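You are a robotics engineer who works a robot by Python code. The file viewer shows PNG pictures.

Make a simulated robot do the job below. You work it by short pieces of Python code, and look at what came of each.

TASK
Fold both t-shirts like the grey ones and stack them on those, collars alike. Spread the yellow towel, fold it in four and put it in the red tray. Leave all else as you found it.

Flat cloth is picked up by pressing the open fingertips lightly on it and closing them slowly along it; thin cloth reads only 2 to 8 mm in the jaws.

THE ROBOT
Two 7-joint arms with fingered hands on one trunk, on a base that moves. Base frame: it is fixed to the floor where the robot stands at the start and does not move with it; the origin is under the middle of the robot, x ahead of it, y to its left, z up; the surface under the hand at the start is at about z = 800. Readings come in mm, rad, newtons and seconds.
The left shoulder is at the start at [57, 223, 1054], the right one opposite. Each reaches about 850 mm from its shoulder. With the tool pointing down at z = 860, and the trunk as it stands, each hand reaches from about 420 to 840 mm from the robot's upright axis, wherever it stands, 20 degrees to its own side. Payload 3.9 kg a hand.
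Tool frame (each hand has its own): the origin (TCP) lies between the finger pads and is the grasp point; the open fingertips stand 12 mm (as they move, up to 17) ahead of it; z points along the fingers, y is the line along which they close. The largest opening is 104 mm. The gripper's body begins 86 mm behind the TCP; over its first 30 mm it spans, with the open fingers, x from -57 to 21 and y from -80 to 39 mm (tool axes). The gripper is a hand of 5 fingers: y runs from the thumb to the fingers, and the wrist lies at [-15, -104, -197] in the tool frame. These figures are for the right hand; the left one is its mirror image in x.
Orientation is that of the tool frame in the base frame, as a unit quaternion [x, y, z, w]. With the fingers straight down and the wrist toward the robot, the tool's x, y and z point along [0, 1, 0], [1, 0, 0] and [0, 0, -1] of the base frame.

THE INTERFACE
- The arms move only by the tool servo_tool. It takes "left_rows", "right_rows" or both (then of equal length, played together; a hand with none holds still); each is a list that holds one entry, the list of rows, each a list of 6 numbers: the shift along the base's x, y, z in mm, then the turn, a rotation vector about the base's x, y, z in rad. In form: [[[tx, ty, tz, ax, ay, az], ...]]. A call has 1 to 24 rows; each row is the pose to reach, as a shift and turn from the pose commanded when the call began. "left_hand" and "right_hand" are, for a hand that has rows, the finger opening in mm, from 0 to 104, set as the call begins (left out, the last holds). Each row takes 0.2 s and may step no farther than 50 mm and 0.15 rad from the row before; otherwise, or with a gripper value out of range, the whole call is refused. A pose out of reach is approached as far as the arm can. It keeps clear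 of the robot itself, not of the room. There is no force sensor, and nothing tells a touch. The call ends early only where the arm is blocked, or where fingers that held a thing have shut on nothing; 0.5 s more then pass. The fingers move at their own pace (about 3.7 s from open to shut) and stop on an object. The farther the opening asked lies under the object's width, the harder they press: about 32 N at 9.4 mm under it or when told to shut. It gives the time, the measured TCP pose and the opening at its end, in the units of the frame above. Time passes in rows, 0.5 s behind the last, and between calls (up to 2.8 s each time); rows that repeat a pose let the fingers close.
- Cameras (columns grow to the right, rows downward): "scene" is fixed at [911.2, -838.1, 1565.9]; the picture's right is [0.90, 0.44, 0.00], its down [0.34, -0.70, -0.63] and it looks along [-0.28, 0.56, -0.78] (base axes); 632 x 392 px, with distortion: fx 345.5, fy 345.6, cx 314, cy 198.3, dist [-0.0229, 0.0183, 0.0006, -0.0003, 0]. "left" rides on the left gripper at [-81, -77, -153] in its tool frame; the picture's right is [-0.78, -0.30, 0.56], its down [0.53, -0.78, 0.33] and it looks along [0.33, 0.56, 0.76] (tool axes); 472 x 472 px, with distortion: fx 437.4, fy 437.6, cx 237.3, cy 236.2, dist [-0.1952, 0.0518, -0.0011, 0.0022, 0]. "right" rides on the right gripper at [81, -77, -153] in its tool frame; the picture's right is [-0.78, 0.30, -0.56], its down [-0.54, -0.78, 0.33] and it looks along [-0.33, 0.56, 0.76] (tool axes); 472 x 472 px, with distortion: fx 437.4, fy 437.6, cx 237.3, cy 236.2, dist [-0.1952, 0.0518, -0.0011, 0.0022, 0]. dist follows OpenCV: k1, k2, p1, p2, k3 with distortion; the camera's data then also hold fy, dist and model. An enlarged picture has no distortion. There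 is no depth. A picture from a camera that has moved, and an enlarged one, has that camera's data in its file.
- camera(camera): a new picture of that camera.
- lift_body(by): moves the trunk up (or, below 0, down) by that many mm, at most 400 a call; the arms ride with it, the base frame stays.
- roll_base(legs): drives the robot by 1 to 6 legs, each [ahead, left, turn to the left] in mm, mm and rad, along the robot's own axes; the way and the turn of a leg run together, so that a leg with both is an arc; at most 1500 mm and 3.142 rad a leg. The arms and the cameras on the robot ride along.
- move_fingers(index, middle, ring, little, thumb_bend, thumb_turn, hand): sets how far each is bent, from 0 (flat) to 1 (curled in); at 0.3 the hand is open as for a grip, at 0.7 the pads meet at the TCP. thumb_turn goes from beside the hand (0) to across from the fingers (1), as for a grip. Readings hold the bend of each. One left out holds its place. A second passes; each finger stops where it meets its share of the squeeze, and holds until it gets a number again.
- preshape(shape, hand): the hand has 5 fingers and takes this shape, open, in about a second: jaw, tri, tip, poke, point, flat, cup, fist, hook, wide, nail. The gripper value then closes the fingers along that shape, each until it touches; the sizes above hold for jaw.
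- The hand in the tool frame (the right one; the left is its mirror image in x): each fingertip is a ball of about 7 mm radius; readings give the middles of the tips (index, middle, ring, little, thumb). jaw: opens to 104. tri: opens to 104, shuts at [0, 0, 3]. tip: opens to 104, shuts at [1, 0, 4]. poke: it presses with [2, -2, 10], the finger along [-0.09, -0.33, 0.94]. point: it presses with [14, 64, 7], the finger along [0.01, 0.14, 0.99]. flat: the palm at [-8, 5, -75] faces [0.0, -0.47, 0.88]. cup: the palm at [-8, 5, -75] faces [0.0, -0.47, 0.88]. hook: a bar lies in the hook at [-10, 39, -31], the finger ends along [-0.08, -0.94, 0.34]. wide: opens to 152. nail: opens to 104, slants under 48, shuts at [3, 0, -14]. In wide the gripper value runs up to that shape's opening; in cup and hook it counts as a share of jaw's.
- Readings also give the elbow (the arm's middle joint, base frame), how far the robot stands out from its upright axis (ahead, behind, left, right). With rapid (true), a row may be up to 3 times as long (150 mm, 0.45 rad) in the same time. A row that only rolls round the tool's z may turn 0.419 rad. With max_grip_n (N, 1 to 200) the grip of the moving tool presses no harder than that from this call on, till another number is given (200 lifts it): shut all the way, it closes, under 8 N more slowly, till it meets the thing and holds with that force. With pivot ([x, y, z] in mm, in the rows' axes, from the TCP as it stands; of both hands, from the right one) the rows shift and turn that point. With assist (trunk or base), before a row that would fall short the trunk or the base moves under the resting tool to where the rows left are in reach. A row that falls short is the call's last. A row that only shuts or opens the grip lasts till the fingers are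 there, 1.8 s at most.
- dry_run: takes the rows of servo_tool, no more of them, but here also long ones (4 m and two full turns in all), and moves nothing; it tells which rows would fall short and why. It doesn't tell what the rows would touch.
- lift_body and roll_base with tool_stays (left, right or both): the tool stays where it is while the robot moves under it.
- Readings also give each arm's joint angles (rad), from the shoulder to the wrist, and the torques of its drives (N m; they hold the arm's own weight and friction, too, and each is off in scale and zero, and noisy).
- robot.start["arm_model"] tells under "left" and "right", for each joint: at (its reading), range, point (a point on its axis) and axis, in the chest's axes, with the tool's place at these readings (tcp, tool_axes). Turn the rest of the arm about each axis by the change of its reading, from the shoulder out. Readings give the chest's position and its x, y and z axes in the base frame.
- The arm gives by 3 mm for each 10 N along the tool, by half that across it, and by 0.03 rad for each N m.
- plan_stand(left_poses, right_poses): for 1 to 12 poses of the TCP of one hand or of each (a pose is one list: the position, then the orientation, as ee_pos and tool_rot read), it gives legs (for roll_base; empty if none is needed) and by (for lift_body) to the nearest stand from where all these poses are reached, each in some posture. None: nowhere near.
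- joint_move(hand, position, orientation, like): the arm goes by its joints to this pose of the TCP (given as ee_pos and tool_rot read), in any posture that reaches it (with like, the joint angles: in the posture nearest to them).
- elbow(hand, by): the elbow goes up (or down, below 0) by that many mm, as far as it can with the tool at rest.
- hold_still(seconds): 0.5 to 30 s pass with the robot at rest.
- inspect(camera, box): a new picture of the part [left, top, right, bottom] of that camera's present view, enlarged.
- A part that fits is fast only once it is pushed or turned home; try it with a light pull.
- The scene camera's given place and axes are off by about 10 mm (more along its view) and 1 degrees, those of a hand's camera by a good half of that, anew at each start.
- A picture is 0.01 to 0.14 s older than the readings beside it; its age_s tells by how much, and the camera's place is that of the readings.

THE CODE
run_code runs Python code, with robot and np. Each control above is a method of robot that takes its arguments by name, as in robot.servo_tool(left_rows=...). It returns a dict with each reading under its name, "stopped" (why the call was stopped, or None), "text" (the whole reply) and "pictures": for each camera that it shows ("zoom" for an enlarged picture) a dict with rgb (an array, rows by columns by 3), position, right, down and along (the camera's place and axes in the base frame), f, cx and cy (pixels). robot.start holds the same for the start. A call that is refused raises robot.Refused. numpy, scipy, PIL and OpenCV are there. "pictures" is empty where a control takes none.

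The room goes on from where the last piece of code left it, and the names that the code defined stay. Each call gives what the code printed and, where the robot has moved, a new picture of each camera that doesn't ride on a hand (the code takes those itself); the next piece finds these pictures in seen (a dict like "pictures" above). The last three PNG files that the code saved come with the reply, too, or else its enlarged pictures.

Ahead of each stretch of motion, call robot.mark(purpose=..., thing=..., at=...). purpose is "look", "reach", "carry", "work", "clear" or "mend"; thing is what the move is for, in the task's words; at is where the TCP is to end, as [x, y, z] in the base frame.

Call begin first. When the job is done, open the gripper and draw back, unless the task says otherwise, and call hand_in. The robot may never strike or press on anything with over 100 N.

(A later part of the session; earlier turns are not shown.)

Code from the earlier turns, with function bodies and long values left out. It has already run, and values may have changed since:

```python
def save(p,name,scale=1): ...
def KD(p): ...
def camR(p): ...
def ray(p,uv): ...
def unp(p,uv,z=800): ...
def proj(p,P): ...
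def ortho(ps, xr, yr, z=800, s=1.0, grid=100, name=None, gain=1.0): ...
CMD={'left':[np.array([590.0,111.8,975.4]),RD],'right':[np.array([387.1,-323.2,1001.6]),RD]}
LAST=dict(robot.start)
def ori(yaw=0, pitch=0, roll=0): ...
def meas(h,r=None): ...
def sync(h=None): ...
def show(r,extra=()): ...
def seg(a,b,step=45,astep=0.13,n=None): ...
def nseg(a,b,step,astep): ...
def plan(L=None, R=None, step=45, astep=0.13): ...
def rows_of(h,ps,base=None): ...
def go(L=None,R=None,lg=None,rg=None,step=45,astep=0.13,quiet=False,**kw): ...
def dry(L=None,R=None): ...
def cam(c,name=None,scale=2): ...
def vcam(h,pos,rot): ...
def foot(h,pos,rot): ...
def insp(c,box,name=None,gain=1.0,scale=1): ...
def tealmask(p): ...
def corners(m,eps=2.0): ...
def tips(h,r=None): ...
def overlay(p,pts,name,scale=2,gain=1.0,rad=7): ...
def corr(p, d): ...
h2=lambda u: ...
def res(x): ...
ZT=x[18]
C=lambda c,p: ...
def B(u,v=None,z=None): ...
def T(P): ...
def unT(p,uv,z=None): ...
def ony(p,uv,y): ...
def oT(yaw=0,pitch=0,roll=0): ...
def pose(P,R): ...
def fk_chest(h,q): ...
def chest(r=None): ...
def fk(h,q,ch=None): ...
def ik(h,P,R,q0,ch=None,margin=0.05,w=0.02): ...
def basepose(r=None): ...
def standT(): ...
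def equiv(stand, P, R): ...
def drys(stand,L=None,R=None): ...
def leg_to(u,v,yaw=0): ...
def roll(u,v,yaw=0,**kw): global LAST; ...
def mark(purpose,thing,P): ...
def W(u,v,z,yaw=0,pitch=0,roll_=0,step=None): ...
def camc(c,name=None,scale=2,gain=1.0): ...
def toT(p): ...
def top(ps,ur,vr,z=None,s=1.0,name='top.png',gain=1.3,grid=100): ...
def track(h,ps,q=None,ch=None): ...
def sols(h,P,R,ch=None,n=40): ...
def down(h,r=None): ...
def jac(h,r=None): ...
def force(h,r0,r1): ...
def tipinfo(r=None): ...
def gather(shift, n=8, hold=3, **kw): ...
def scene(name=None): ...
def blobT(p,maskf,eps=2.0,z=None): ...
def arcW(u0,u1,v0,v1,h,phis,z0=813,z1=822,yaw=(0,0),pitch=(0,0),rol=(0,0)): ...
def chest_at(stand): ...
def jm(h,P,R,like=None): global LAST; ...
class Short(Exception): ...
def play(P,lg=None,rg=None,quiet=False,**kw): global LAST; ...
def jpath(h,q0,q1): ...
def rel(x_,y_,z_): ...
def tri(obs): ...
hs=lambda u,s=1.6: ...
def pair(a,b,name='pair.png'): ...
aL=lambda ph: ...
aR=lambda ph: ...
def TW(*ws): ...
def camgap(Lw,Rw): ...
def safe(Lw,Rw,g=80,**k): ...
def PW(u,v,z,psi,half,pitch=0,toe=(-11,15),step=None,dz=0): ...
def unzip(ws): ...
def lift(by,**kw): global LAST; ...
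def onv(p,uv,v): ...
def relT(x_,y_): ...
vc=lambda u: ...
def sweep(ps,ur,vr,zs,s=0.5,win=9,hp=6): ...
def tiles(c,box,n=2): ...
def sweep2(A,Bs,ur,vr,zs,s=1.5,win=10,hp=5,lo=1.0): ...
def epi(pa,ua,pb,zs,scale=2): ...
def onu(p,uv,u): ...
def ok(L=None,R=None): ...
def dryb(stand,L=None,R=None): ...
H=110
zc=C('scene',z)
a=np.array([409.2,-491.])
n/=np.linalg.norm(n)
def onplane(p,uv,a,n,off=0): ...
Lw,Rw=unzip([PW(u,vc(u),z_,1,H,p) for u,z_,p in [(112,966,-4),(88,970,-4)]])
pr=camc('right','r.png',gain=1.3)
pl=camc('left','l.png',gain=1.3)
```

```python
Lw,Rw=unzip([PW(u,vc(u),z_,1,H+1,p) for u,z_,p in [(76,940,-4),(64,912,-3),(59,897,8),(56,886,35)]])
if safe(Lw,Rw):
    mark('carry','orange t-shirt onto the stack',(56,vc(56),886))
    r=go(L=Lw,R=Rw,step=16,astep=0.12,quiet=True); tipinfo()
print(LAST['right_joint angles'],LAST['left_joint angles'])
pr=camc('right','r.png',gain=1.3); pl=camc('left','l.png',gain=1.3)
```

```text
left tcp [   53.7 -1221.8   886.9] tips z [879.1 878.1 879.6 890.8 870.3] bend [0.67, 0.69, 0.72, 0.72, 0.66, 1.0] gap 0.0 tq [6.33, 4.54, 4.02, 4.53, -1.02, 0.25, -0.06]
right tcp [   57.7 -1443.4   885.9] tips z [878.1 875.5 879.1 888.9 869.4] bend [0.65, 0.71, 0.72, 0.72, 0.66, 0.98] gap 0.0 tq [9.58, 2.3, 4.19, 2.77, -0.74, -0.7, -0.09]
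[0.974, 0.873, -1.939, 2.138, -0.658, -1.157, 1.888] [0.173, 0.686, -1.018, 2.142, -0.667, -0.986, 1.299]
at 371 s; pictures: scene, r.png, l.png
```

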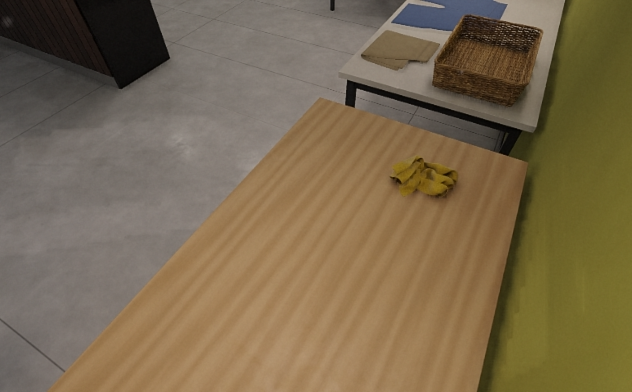

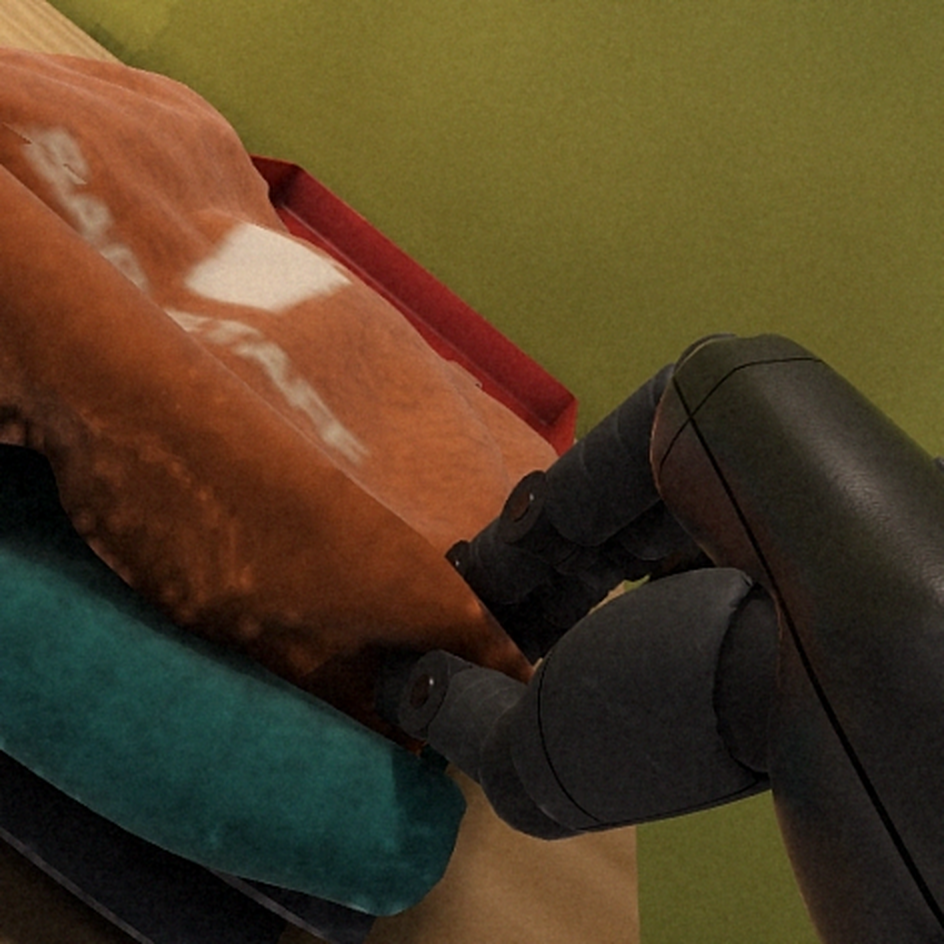

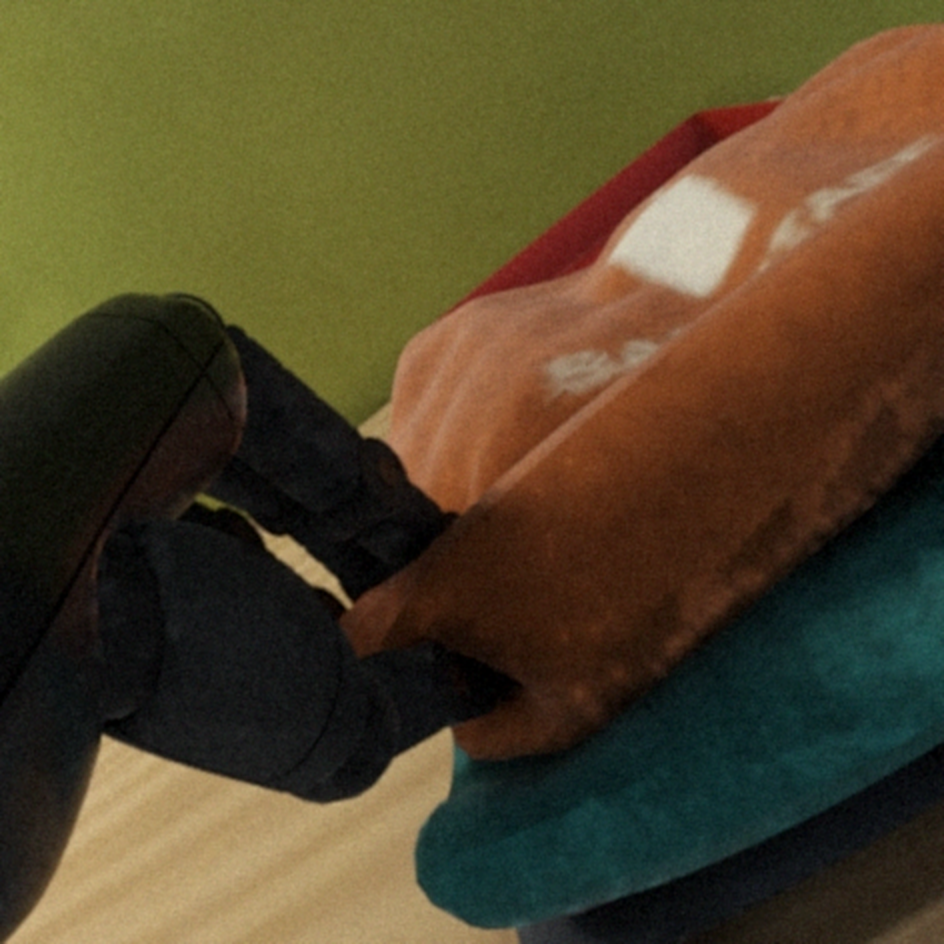

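```python
Lw,Rw=unzip([PW(u,vc(u),z_,1,h_,p,step=st_) for u,z_,p,h_,st_ in [(52,887,35,111,None),(15,885,35,111,12),(-12,888,35,112,14),(-5,950,28,125,30),(60,1030,8,135,40)]])
if safe(Lw,Rw):
    mark('clear','orange t-shirt',(60,vc(60),1030))
    P=plan(Lw,Rw)
    for h in P: P[h]=[P[h][0]]*5+list(P[h])
    r=play(P,lg=36,rg=36)
print(LAST['right_joint angles'],LAST['left_joint angles'])
pr=camc('right','r.png',gain=1.3); pl=camc('left','l.png',gain=1.3)
top([pr,pl],(-50,750),(-1600,-1050),s=1.3,grid=50,z=875,gain=1.6)
```

```text
t=375.7 stopped=None
 left pos [399.8, -1198.8, 1030.0] gap 36.7  elbow [203.0, -910.0, 1045.0] err [ 0.1 -0.8  0. ]
 right pos [389.0, -1468.7, 1029.5] gap 36.4  elbow [168.0, -1796.0, 1252.0] err [ 0.4 -0.9 -0.5]
 base [-12.4, -1297.5, -0.059] chest [-39.9, -1298.2, 1252.5] trunk [-368.0, 24.0]
[1.587, 0.986, -1.756, 2.353, 0.686, -1.147, 1.314] [0.667, 0.614, -0.723, 2.363, 0.449, -1.723, 0.843]
at 376 s; pictures: scene, r.png, l.png, top.png
```

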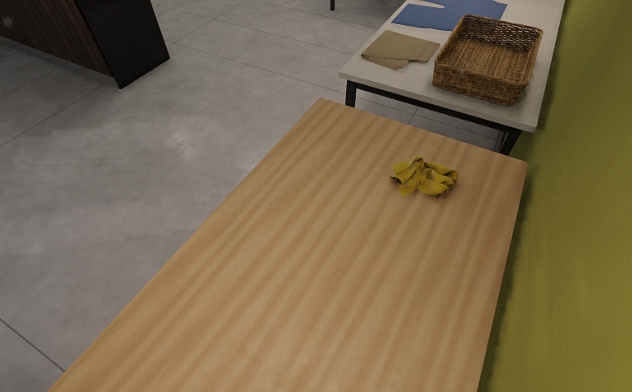

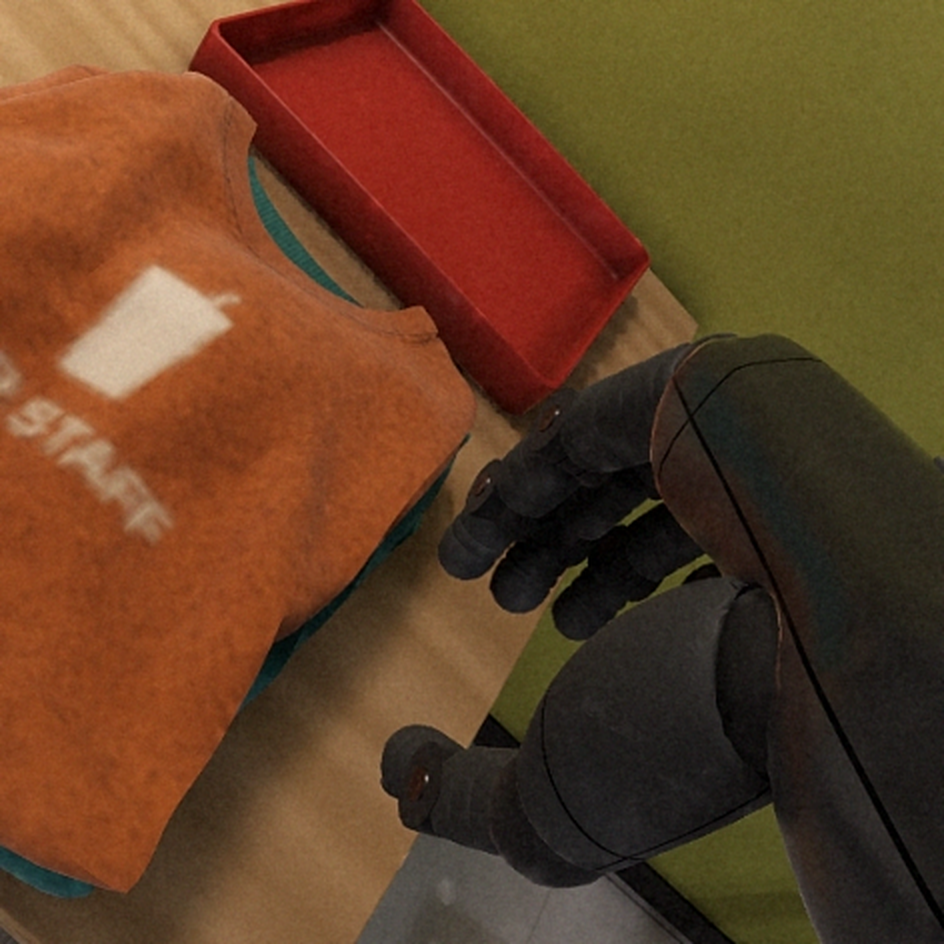

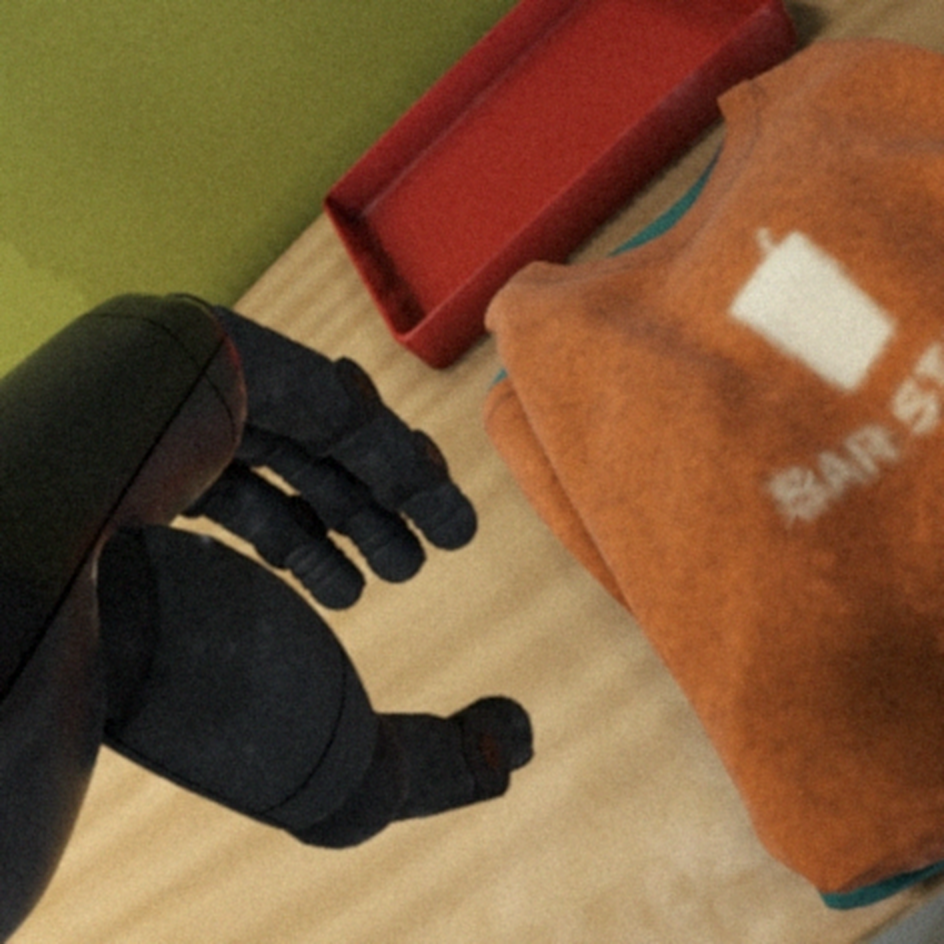

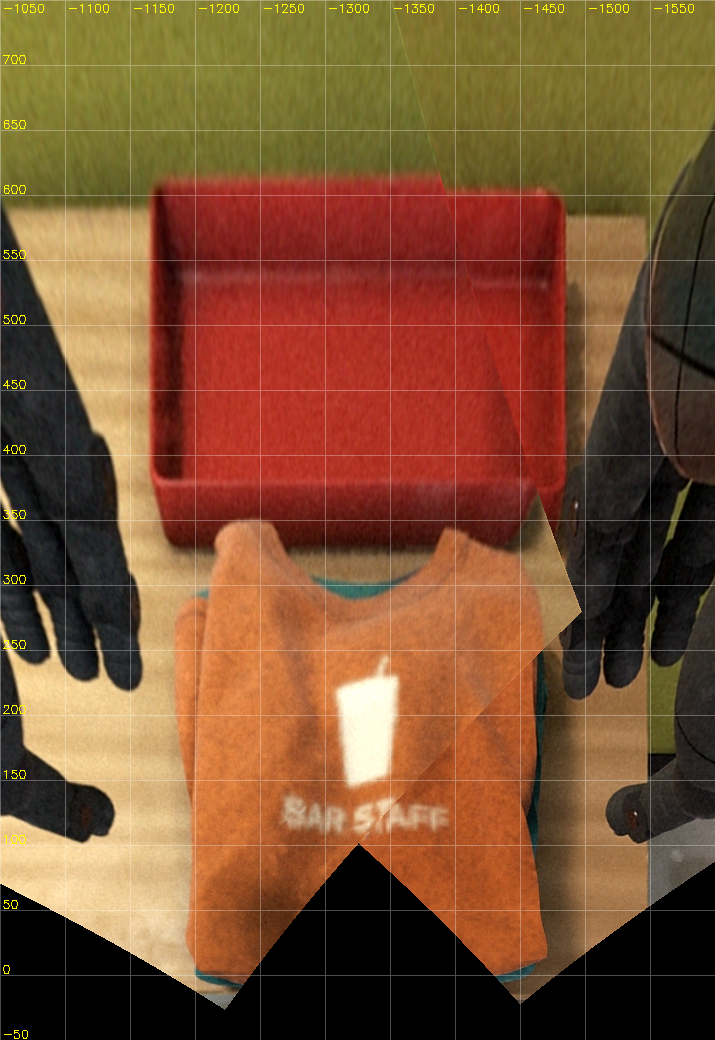

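```python
for nm,a_,b_ in [('straw',(238,298),(762,233)),('c tl',(155,264),(730,311)),('c tr',(234,323),(795,230)),('c bl',(59,365),(852,392)),('c br',(116,400),(896,329)),('tipR',(420,306),(720,98)),('tipL',(256,126),(535,262)),('S',(30,420),(915,400))]:
    print(nm,tri([(pr,h2(a_)),(pl,h2(b_))]))
z1=insp('right',(70,20,250,200),'z.png',1.6,scale=2)
z2=insp('left',(230,20,410,200),'z2.png',1.3,scale=2)
```

```text
straw (array([  219.6, -1340.1,   895.6]), [1.3, 1.3])
c tl (array([  200.5, -1306.5,   892.7]), [1.4, 1.4])
c tr (array([  205.7, -1348.8,   897.6]), [1.4, 1.4])
c bl (array([  139.9, -1317.4,   878.2]), [1.6, 1.6])
c br (array([  142.2, -1344.4,   886.9]), [1.6, 1.6])
tipR (array([  341.3, -1393.7,   872.9]), [2.0, 2.0])
tipL (array([  333.8, -1259.4,   881.6]), [1.4, 1.4])
S (array([  114.1, -1329.8,   881.8]), [3.8, 3.8])
at 376 s; pictures: z.png, z2.png
```

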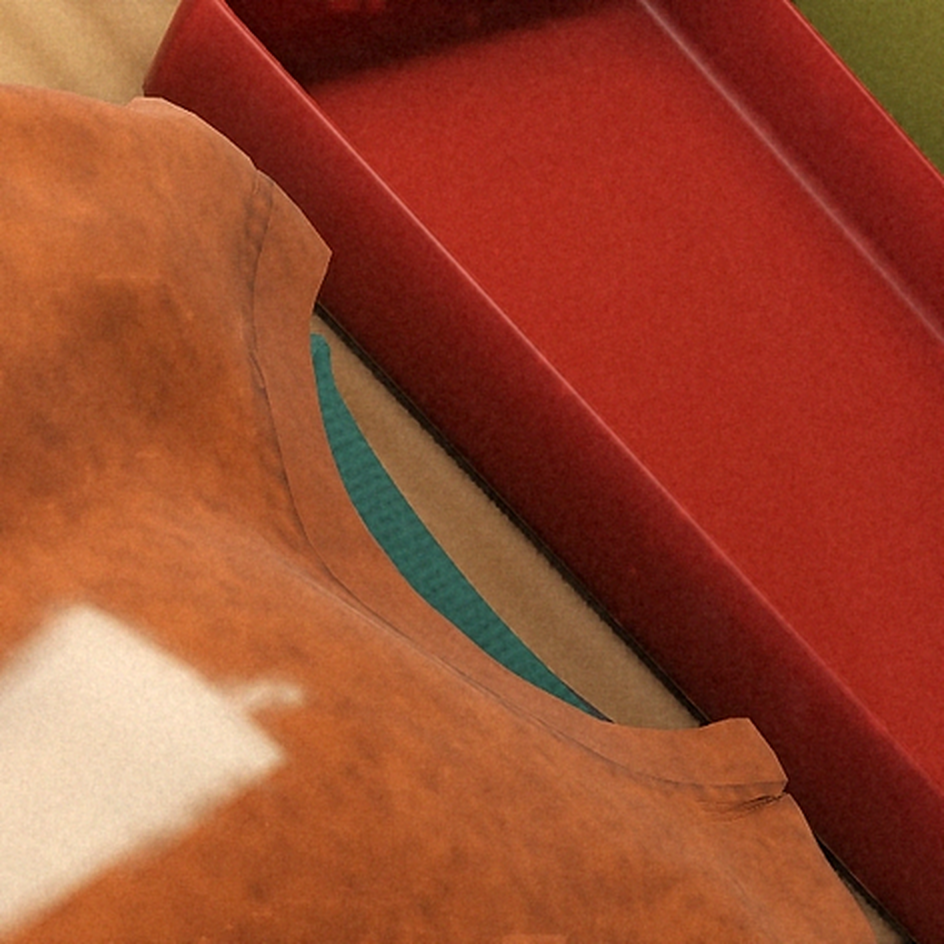

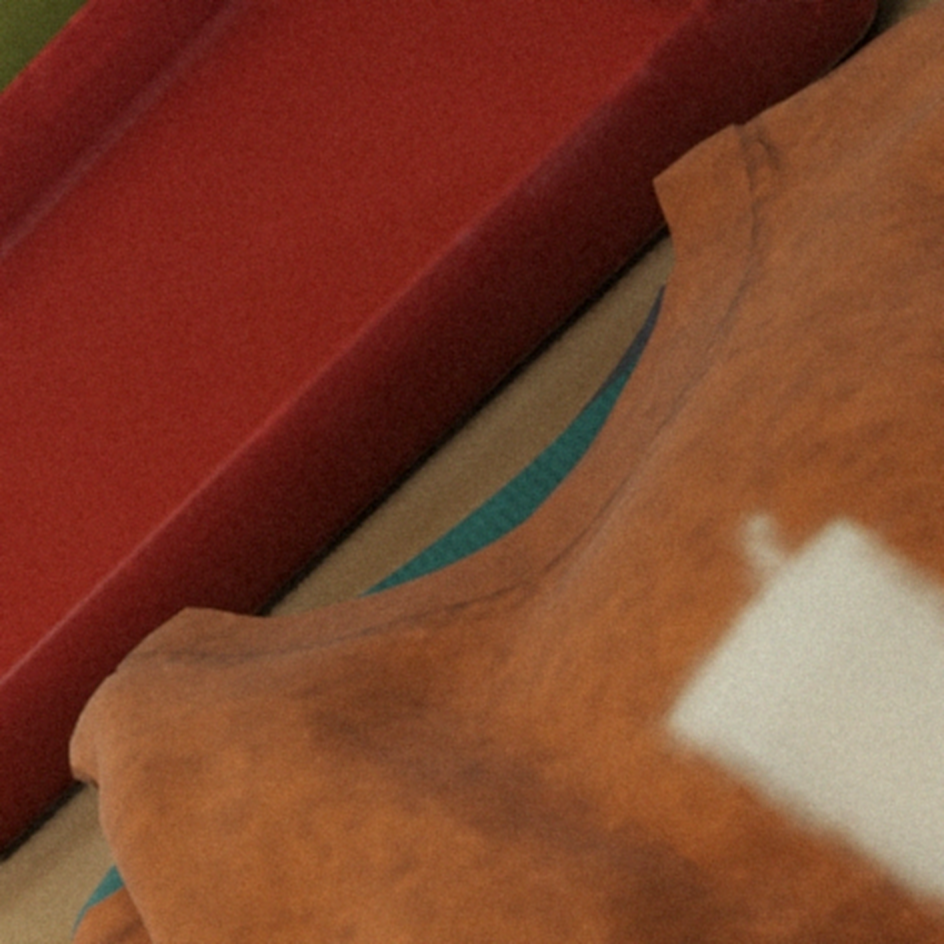

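```python
zt=C('scene',insp('scene',(380,145,470,205),'z.png',1.35,scale=2.4))
top([zt],(340,620),(-180,110),s=3.5,grid=50,z=ZT+10,gain=1.4)
```

```text
at 376 s; pictures: z.png, top.png
```

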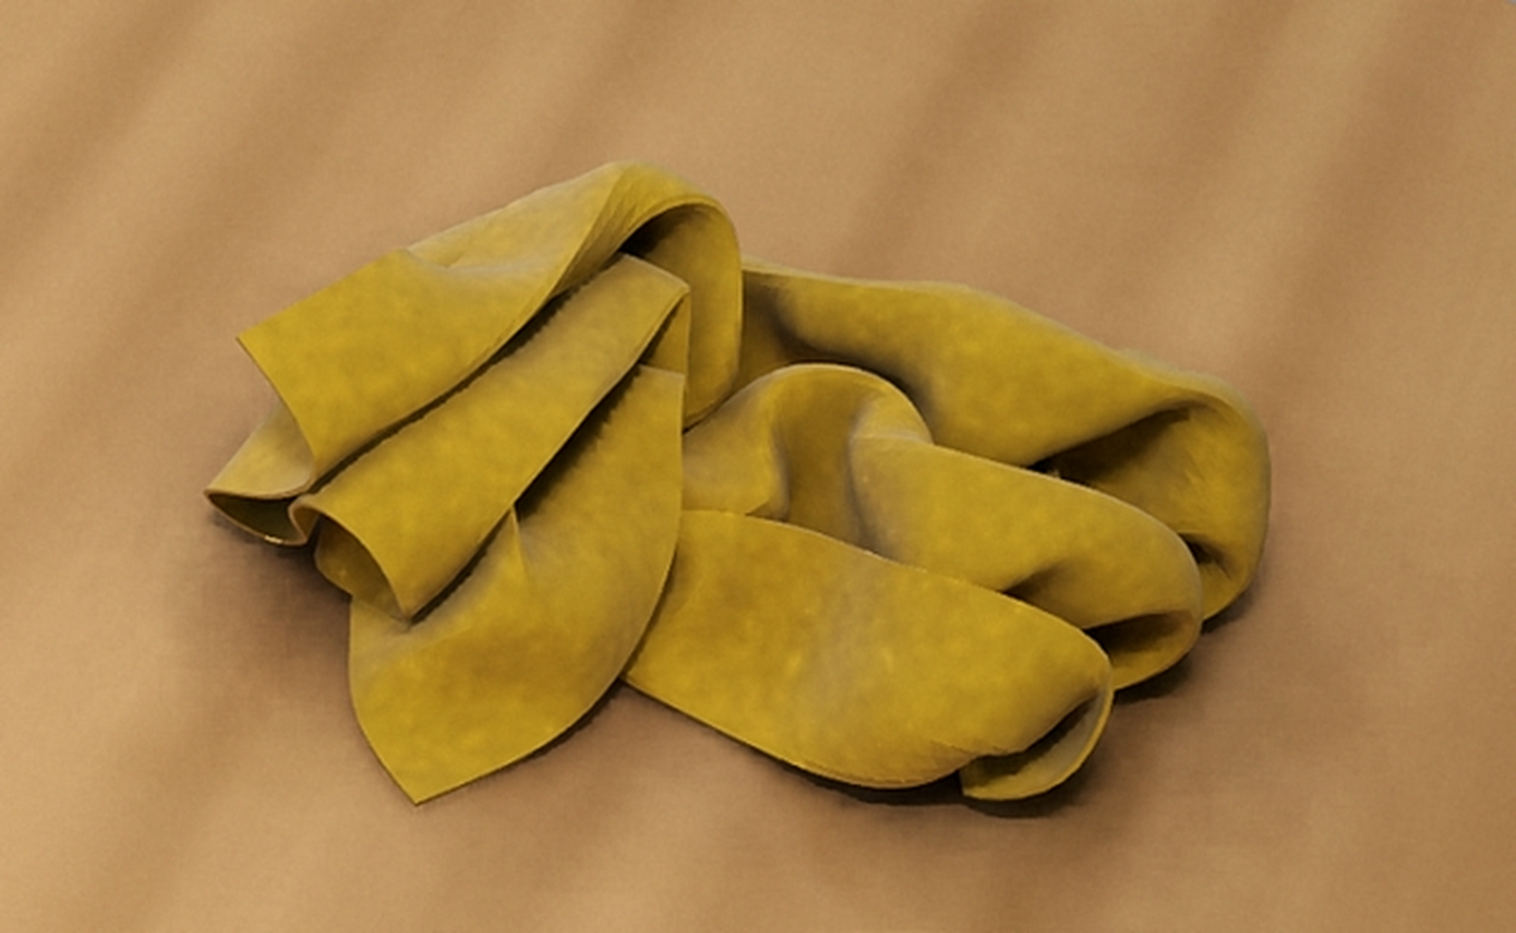

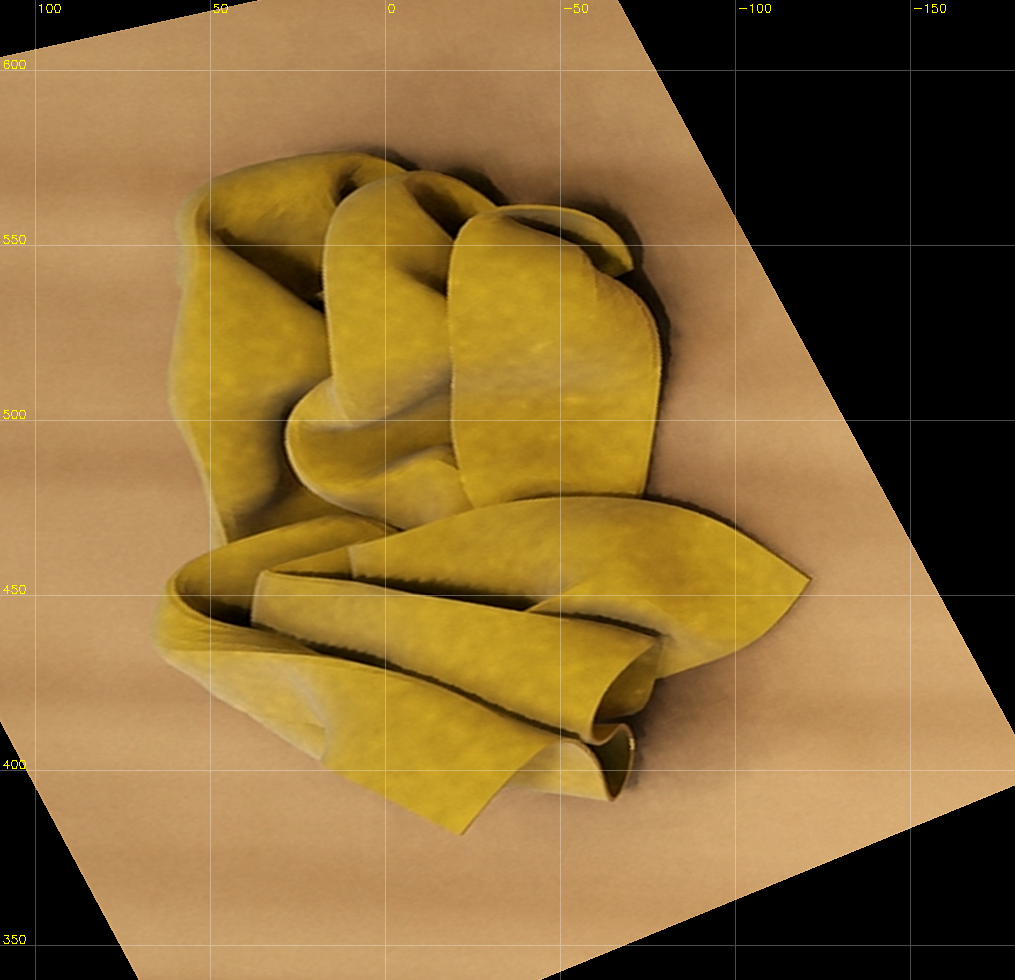

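```python
S7=(-185,-235,10)
hl=equiv(S7,(335,10,930+190),oT(-8,0,0)); hr=equiv(S7,(395,-215,930+190),oT(20,0,0))
print(T(hl[0]),T(hr[0]))
print(safe([hl],[hr]))
```

```text
[  206.77 -1169.4   1120.  ] [  226.67 -1401.41  1120.  ]
True
at 376 s; pictures: scene
```

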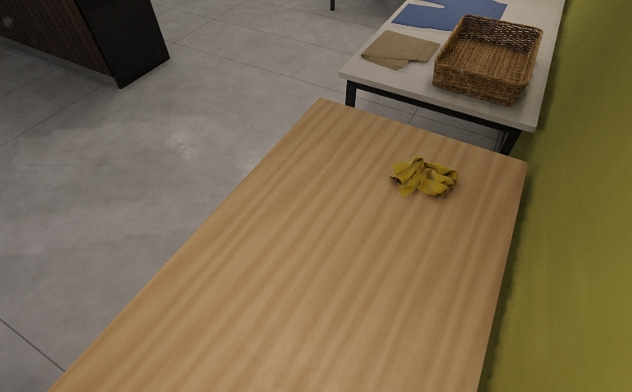

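```python
mark('reach','yellow towel, two corners',(335,10,930))
r=go(L=[hl],R=[hr],lg=40,rg=34,quiet=True)
print(LAST['right_joint angles'],LAST['left_joint angles'])
pr_s=camc('right','rs.png',gain=1.3); pl_s=camc('left',gain=1.3)
roll(*S7)
r=lift(-190)
tipinfo()
pr=camc('right','r.png',gain=1.3); pl=camc('left','l.png',gain=1.3)
```

```text
[1.749, 0.506, -1.623, 1.555, 1.203, -1.204, 0.963] [1.101, 0.473, -0.632, 1.676, 0.81, -1.674, 0.393]
t=384.0 stopped=None
 left pos [749.9, -21.0, 1119.9] gap 40.0  elbow [456.0, 159.0, 1133.0] err [0. 0. 0.]
 right pos [795.5, -248.7, 1119.2] gap 35.6  elbow [557.0, -561.0, 1304.0] err [0. 0. 0.]
 base [217.4, -231.0, 0.11] chest [189.5, -235.9, 1253.5] trunk [-368.0, 24.0]
stand (array([-180.9, -242. ]), np.float64(9.65))
t=386.9 stopped=None
 left pos [748.9, -20.3, 931.6] gap 40.0  elbow [494.0, 159.0, 912.0] err [0. 0. 0.]
 right pos [794.2, -248.2, 930.8] gap 35.6  elbow [604.0, -548.0, 994.0] err [0. 0. 0.]
 base [217.4, -231.1, 0.11] chest [235.2, -230.2, 1059.3] trunk [-178.0, 214.0]
 chest axes [[0.9801, 0.1101, -0.1649], [-0.1116, 0.9937, -0.0002], [0.1639, 0.0186, 0.9863]]
[array([337.4,  -0.6, 931.6]), array([ 395.9, -225.4,  930.8])]
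left tcp [337.4  -0.6 931.6] tips z [920.8 920.6 925.6 935.9 921.7] bend [0.55, 0.55, 0.55, 0.55, 0.55, 1.0] gap 40.0 tq [14.99, 1.88, 4.49, 1.84, -0.41, 0.86, -0.08]
right tcp [ 395.9 -225.4  930.8] tips z [919.5 919.6 923.9 935.4 920.4] bend [0.57, 0.57, 0.57, 0.57, 0.56, 1.0] gap 35.6 tq [16.02, -1.52, 5.62, 0.54, -0.56, 0.44, -0.09]
at 387 s; pictures: scene, rs.png, r.png, l.png
```

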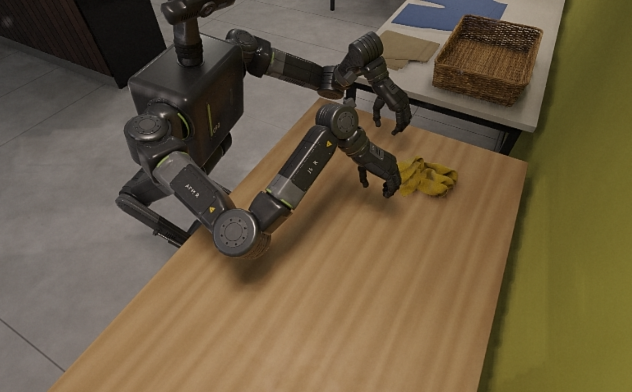

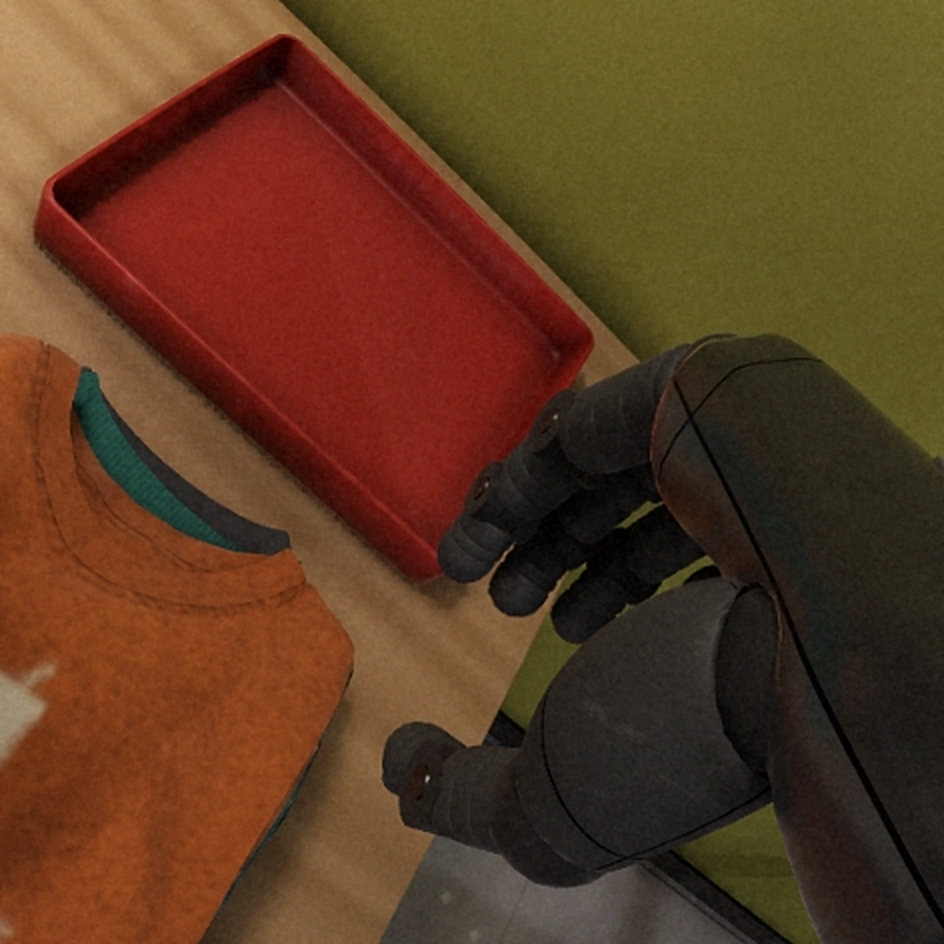

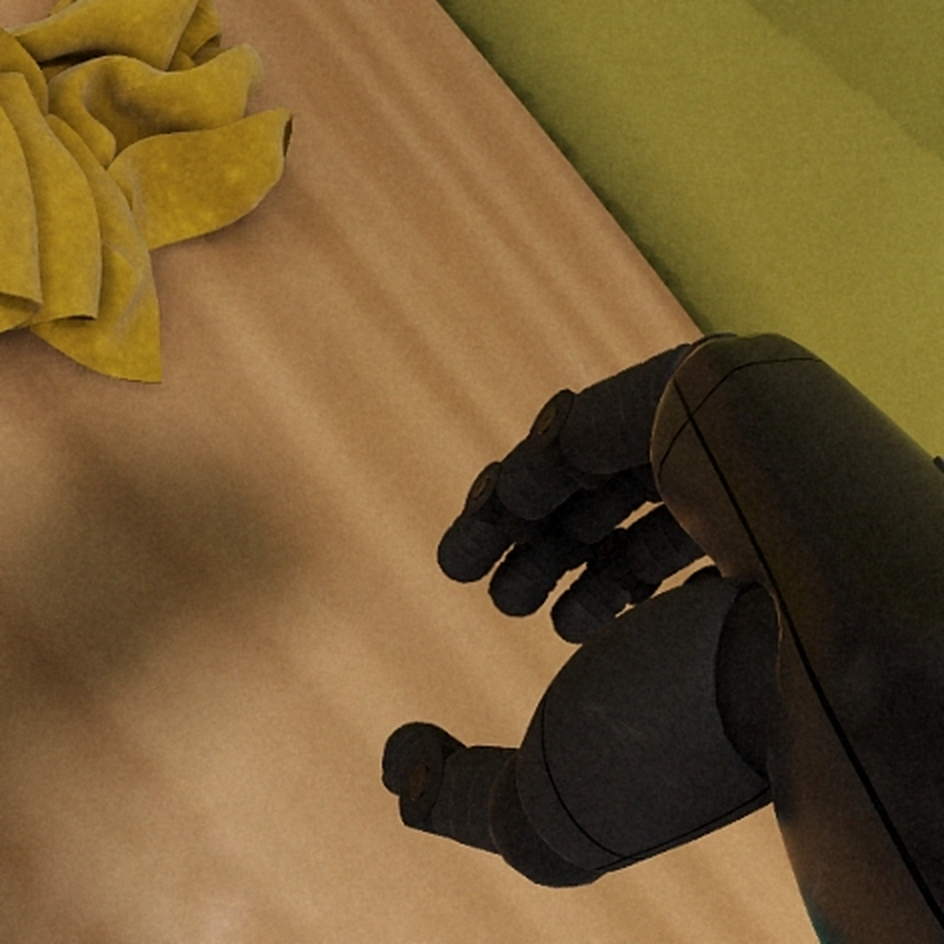

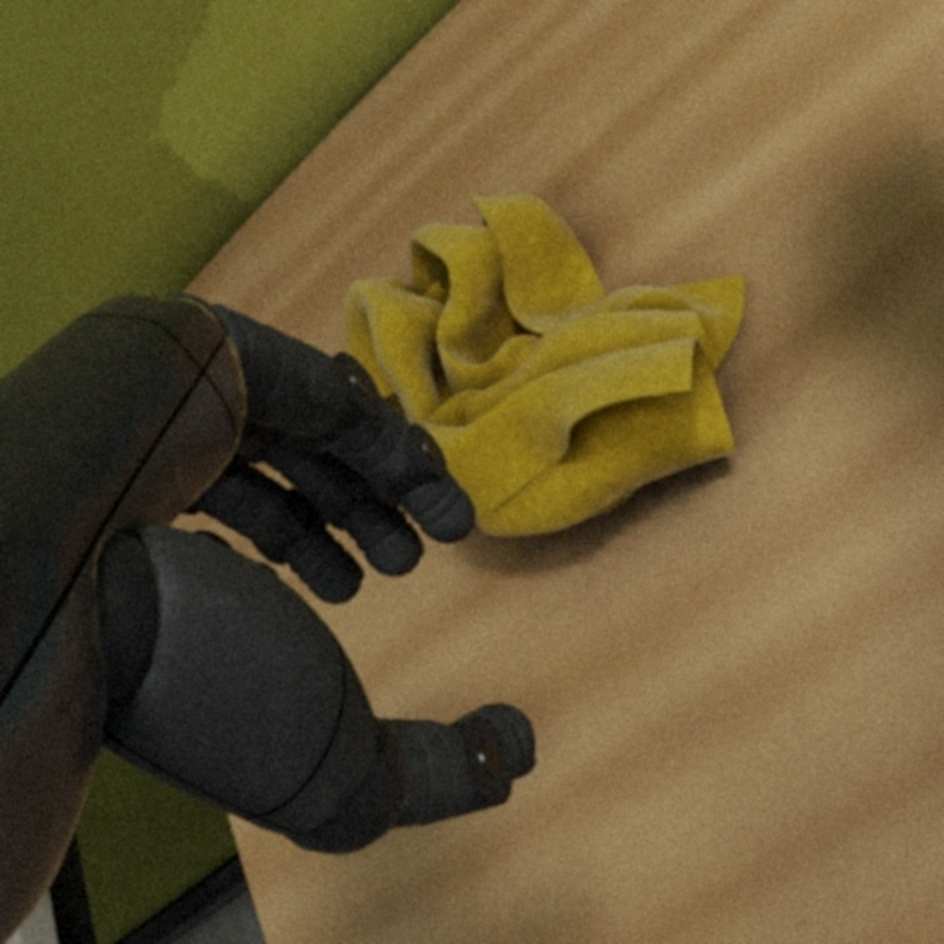

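```python
zl=C('left',insp('left',(220,110,390,280),'z.png',1.6,scale=2))
sz=lambda uv:(uv[0]/2.4,uv[1]/2.4)
print('A',tri([(pl,h2((745,276))),(pr,h2((162,382))),(zt,sz((417,804)))]))
print('B',tri([(pl,h2((692,390))),(zt,sz((237,338)))]))
print('B2 (first pleat)',tri([(pl,h2((697,340))),(zt,sz((315,478)))]))
print('low pleat',tri([(pl,h2((733,455))),(zt,sz((205,492)))]))
print('side kink',tri([(pl,h2((572,428))),(zt,sz((405,252)))]))
print('2nd top pleat',tri([(pr,h2((97,318))),(zt,sz((408,618)))]))
```

```text
A (array([ 453.7, -113.1,  799.7]), [1.1, 1.3, 0.2])
B (array([392.4, -69.7, 856.8]), [0.7, 0.7])
B2 (first pleat) (array([415.5, -81.5, 841.5]), [1.3, 1.3])
low pleat (array([392. , -65.4, 810.3]), [0.6, 0.6])
side kink (array([411.9, -32.8, 856.3]), [0.1, 0.1])
2nd top pleat (array([438.8, -86.7, 818.5]), [0.2, 0.2])
at 387 s; pictures: z.png
```

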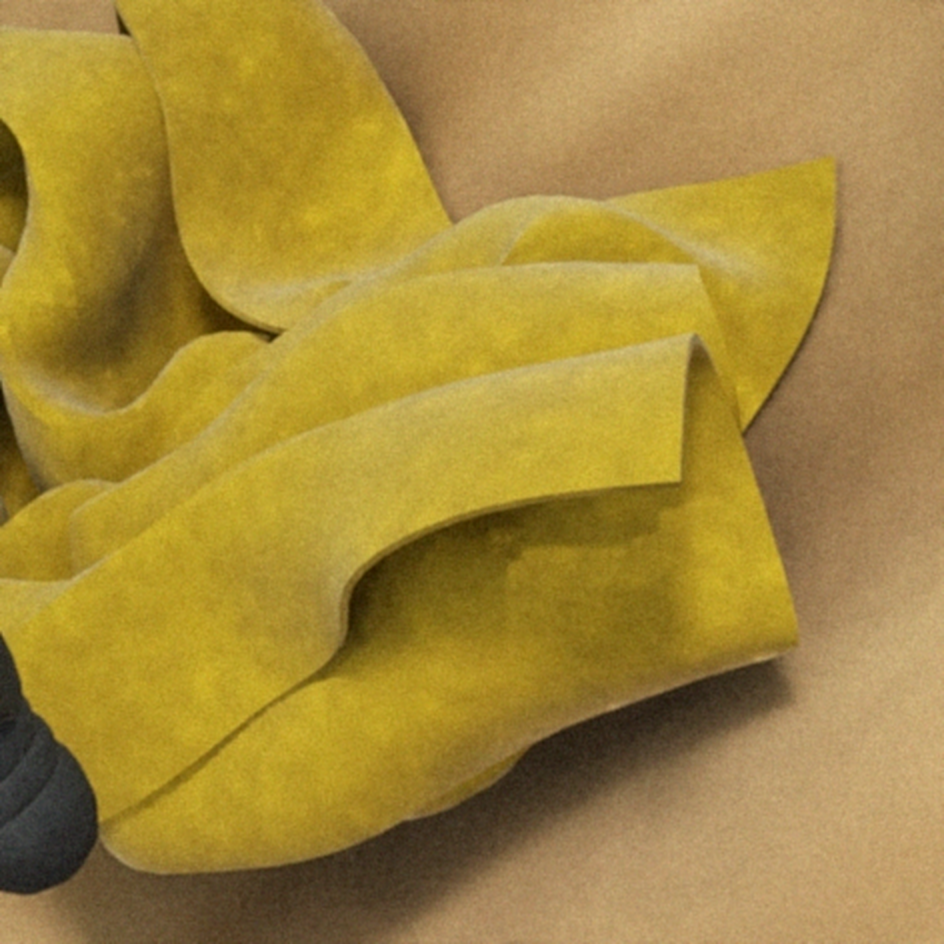

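```python
Rb=oT(-28,35,0); 
def tv(vec): return T(B(0,0,0)+vec)-T(B(0,0,0))
zt_=tv(Rb.apply([0,0,1])); print(zt_,tv(Rb.apply([0,1,0])))
Bt=np.array([410,-63,849.])
pre=Bt-np.array([30,-16,-26])
Lw=[W(352,-25,905,-20,22),W(*pre,-28,35,step=20)]
if safe(Lw+[W(*Bt,-28,35)],[tuple(CMD['right'])]*3):
    mark('reach','yellow towel, upper corner',Bt)
    r=go(L=Lw,lg=38,quiet=True); tipinfo()
pl=camc('left','l.png',gain=1.4); 
z=insp('scene',(370,135,460,200),'z.png',1.4,scale=2)
```

```text
[ 0.51 -0.27 -0.82] [ 0.72 -0.38  0.57]
!! []
t=388.2 stopped=stopped in row 5 (left hand): the arm was blocked; the commanded pose is now the measured one
 left pos [759.1, -39.6, 913.3] gap 38.5  elbow [451.0, 172.0, 866.0] err [-29.6  29.5  38.3]
 right pos [794.5, -248.1, 929.8] gap 35.6  elbow [604.0, -547.0, 993.0] err [ 0.3  0.1 -1. ]
 base [217.4, -231.1, 0.11] chest [235.0, -230.4, 1059.1] trunk [-177.0, 214.0]
 left_joint angles [0.97, 0.511, -0.449, 2.012, 0.735, -1.485, 0.3]
 right_joint angles [1.499, 0.469, -1.012, 1.749, 0.887, -1.651, 0.86]
Traceback (most recent call last):
  File "code129", line 9, in <module>
    r=go(L=Lw,lg=38,quiet=True); tipinfo()
  File "code3", line 62, in go
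    return play(plan(L,R,step,astep),lg,rg,quiet,**kw)
  File "code26", line 17, in play
    print('!!',[l for l in r['text'].split('\n') if l.split(':')[0] not in r]); show(r,['left_joint angles','right_joint angles']); sync(); raise Short()
                                                                                                                                            ^^^^^^^^^^^^^
Short
at 388 s; pictures: scene
```

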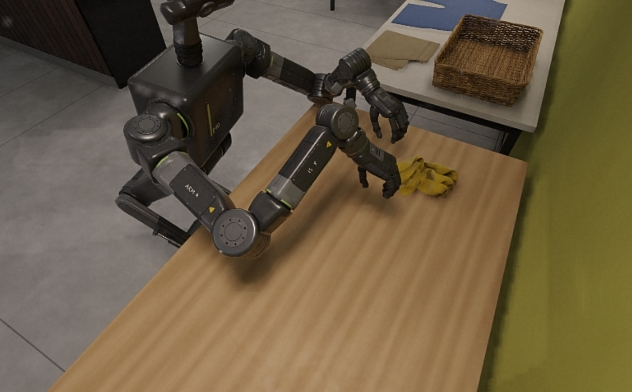

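```python
print(LAST['text'][:1800]); print(T(np.array(LAST['left_elbow'])))
z=insp('scene',(250,40,420,160),'z.png',1.4,scale=2)
```

```text
time: 388.2
left_ee_pos: [759.1, -39.6, 913.3]
left_tool_rot: [0.814, 0.564, 0.081, 0.117]
left_finger_gap: 38.5
left_shape: jaw
left_bend: [0.56, 0.55, 0.56, 0.55, 0.55, 1.0]
left_fingertips: [[-5.9, 25.9, 3.7], [10.6, 25.4, 3.6], [27.0, 26.2, 0.4], [42.6, 28.1, -12.3], [0.5, -26.8, 3.5]]
left_joint angles: [0.97, 0.511, -0.449, 2.012, 0.735, -1.485, 0.3]
left_joint torques: [14.09, 1.89, 4.71, 2.13, -0.32, 1.08, -0.09]
left_elbow: [451.0, 172.0, 866.0]
right_ee_pos: [794.5, -248.1, 929.8]
right_tool_rot: [0.6, 0.8, 0.0, -0.001]
right_finger_gap: 35.6
right_shape: jaw
right_bend: [0.57, 0.57, 0.57, 0.57, 0.56, 1.0]
right_fingertips: [[6.1, 23.7, 4.4], [-10.6, 23.3, 4.3], [-26.5, 24.1, 0.0], [-42.4, 27.1, -11.5], [0.2, -25.4, 3.3]]
right_joint angles: [1.499, 0.469, -1.012, 1.749, 0.887, -1.651, 0.86]
right_joint torques: [16.92, -1.31, 5.93, 0.39, -0.47, 0.38, -0.09]
right_elbow: [604.0, -547.0, 993.0]
left joints allow a turn about the tool's z of: [3.491, -1.047]
trunk travel left (down, up): [-177.0, 214.0]
robot x, y, heading: [217.4, -231.1, 0.11]
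stands out: [640.0, 420.0, 450.0, 430.0]
chest position: [235.0, -230.4, 1059.1]
chest axes: [[0.9801, 0.1105, -0.1651], [-0.112, 0.9937, 0.0], [0.1641, 0.0185, 0.9863]]
stopped in row 5 (left hand): the arm was blocked; the commanded pose is now the measured one
[ 28.74 173.98 866.  ]
at 388 s; pictures: z.png
```

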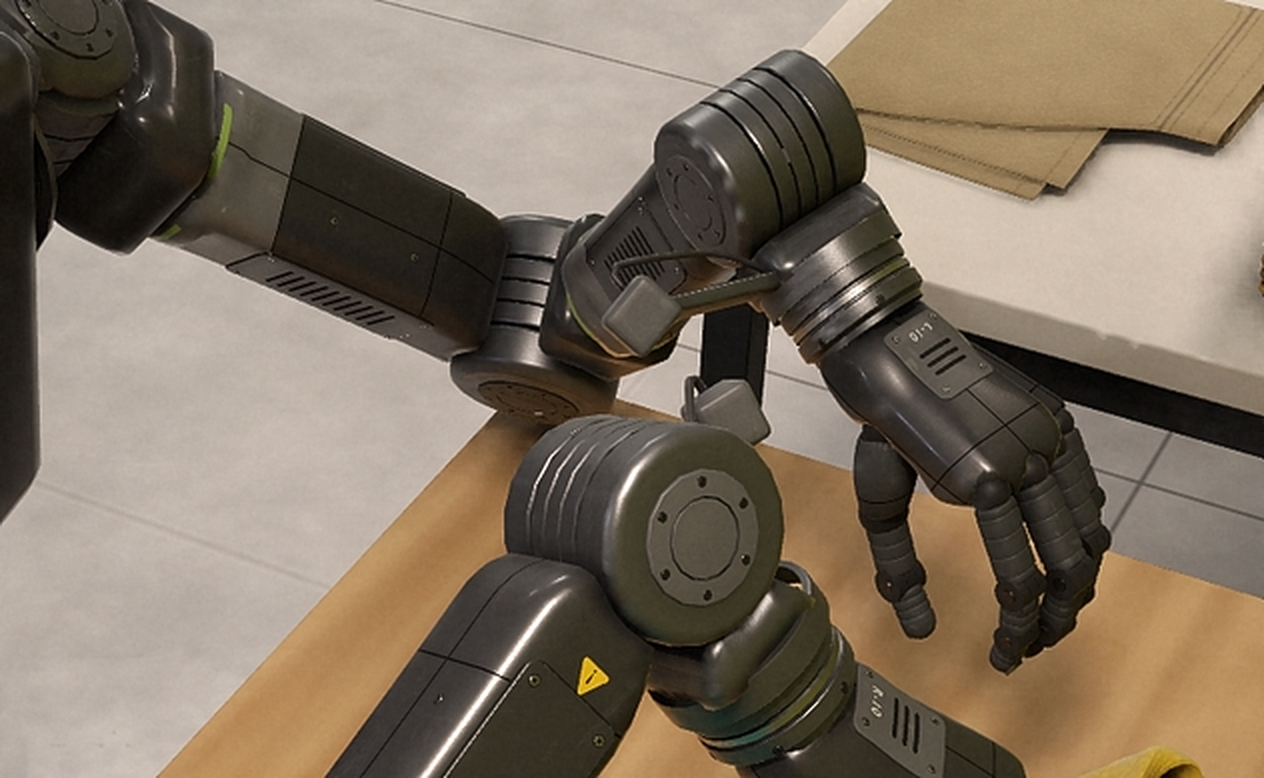

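```python
mark('mend','left elbow clear of the table',T(CMD['left'][0]))
r=robot.elbow(hand='left',by=200); LAST=r; sync(); show(r,['left_joint angles','right_joint angles'])
P=plan([W(*pre,-28,35),W(*Bt,-28,35)],None)
print(robot.dry_run(left_rows=[rows_of('left',P['left'])])['text'])
```

```text
t=390.2 stopped=None
 left pos [759.4, -39.2, 912.5] gap 38.5  elbow [430.0, 268.0, 1063.0] err [0. 0. 0.]
 right pos [794.8, -247.8, 929.7] gap 35.6  elbow [604.0, -547.0, 994.0] err [0. 0. 0.]
 base [217.4, -231.1, 0.11] chest [235.3, -229.9, 1059.7] trunk [-177.0, 214.0]
 left_joint angles [1.775, 0.929, -1.555, 2.012, 0.974, -0.88, 0.838]
 right_joint angles [1.497, 0.469, -1.012, 1.749, 0.885, -1.649, 0.86]
every row is in reach
left fingertips at the last pose, as now bent (base frame): [[834.0, -105.0, 862.0], [843.0, -90.0, 862.0], [850.0, -76.0, 865.0], [853.0, -59.0, 876.0], [800.0, -77.0, 832.0]]
at 390 s; pictures: scene
```

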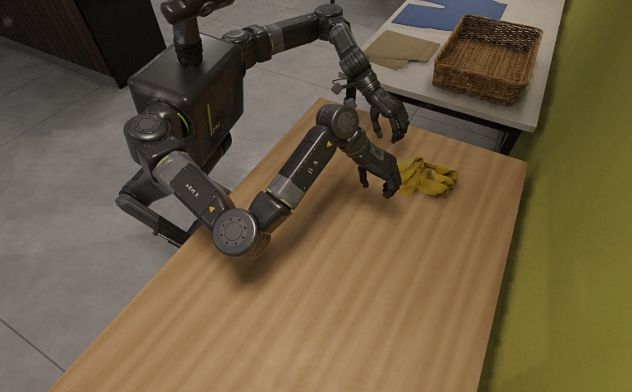

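```python
def elb(L=None,R=None,verbose=True):
    P=plan(L,R); out={}
    for h in P:
        q=np.array(LAST[h+'_joint angles']); zs=[]
        for p_,R_ in P[h]:
            q,ep,er=ik(h,p_,R_.as_matrix() if False else R_,q,None); zs.append(fk(h,q)[2][3][2])
        out[h]=(round(min(zs)),round(zs[-1]),q.round(2))
    if verbose: print(out)
    return out
print(fk('left',np.array(LAST['left_joint angles']))[2].round())
Lw=[W(*pre,-28,35,step=20)]
e=elb(Lw+[W(*Bt,-28,35)],[W(452,-92,850,10),W(452,-92,810,10)])
```

```text
[[ 256.  -72. 1054.]
 [ 248.   -3. 1053.]
 [ 298.   82. 1056.]
 [ 431.  270. 1062.]
 [ 502.  201. 1066.]
 [ 617.   31. 1073.]
 [ 659.   16. 1040.]]
{'left': (978, 978, array([ 1.41,  0.82, -1.46,  1.81,  0.42, -0.4 ,  0.96])), 'right': (962, 962, array([ 1.43,  0.04, -1.2 ,  1.15,  0.6 , -1.4 ,  1.01]))}
at 390 s; pictures: none, as the robot has not moved
```

```python
_safe0=safe
def safe(Lw,Rw,g=80,**k):
    e=elb(Lw,Rw,False)
    if min(v[0] for v in e.values())<915: print('elbow low',e); return False
    return _safe0(Lw,Rw,g,**k)
if safe(Lw,[tuple(CMD['right'])]):
    mark('reach','yellow towel, upper corner',Bt)
    r=go(L=Lw,lg=38); tipinfo()
pl=camc('left','l.png',gain=1.4); 
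z=insp('scene',(370,135,460,200),'z.png',1.4,scale=2)
```

```text
t=391.4 stopped=None
 left pos [788.5, -69.7, 875.2] gap 38.5  elbow [420.0, 269.0, 998.0] err [-0.2 -0.6  0.2]
 right pos [794.7, -247.7, 930.0] gap 35.6  elbow [604.0, -547.0, 994.0] err [-0.1  0.1  0.3]
 base [217.4, -231.0, 0.11] chest [235.3, -229.8, 1059.7] trunk [-177.0, 214.0]
left tcp [379.8 -47.6 875.2] tips z [880.  879.8 882.9 894.4 850. ] bend [0.56, 0.55, 0.56, 0.55, 0.55, 1.0] gap 38.5 tq [13.22, 1.94, 8.02, 0.72, -0.52, 0.86, 0.07]
right tcp [ 396.4 -224.9  930. ] tips z [918.5 918.6 922.9 934.4 919.8] bend [0.57, 0.57, 0.57, 0.57, 0.56, 1.0] gap 35.6 tq [16.33, -0.44, 5.73, 0.7, -0.49, 0.43, -0.06]
at 391 s; pictures: scene, l.png, z.png
```

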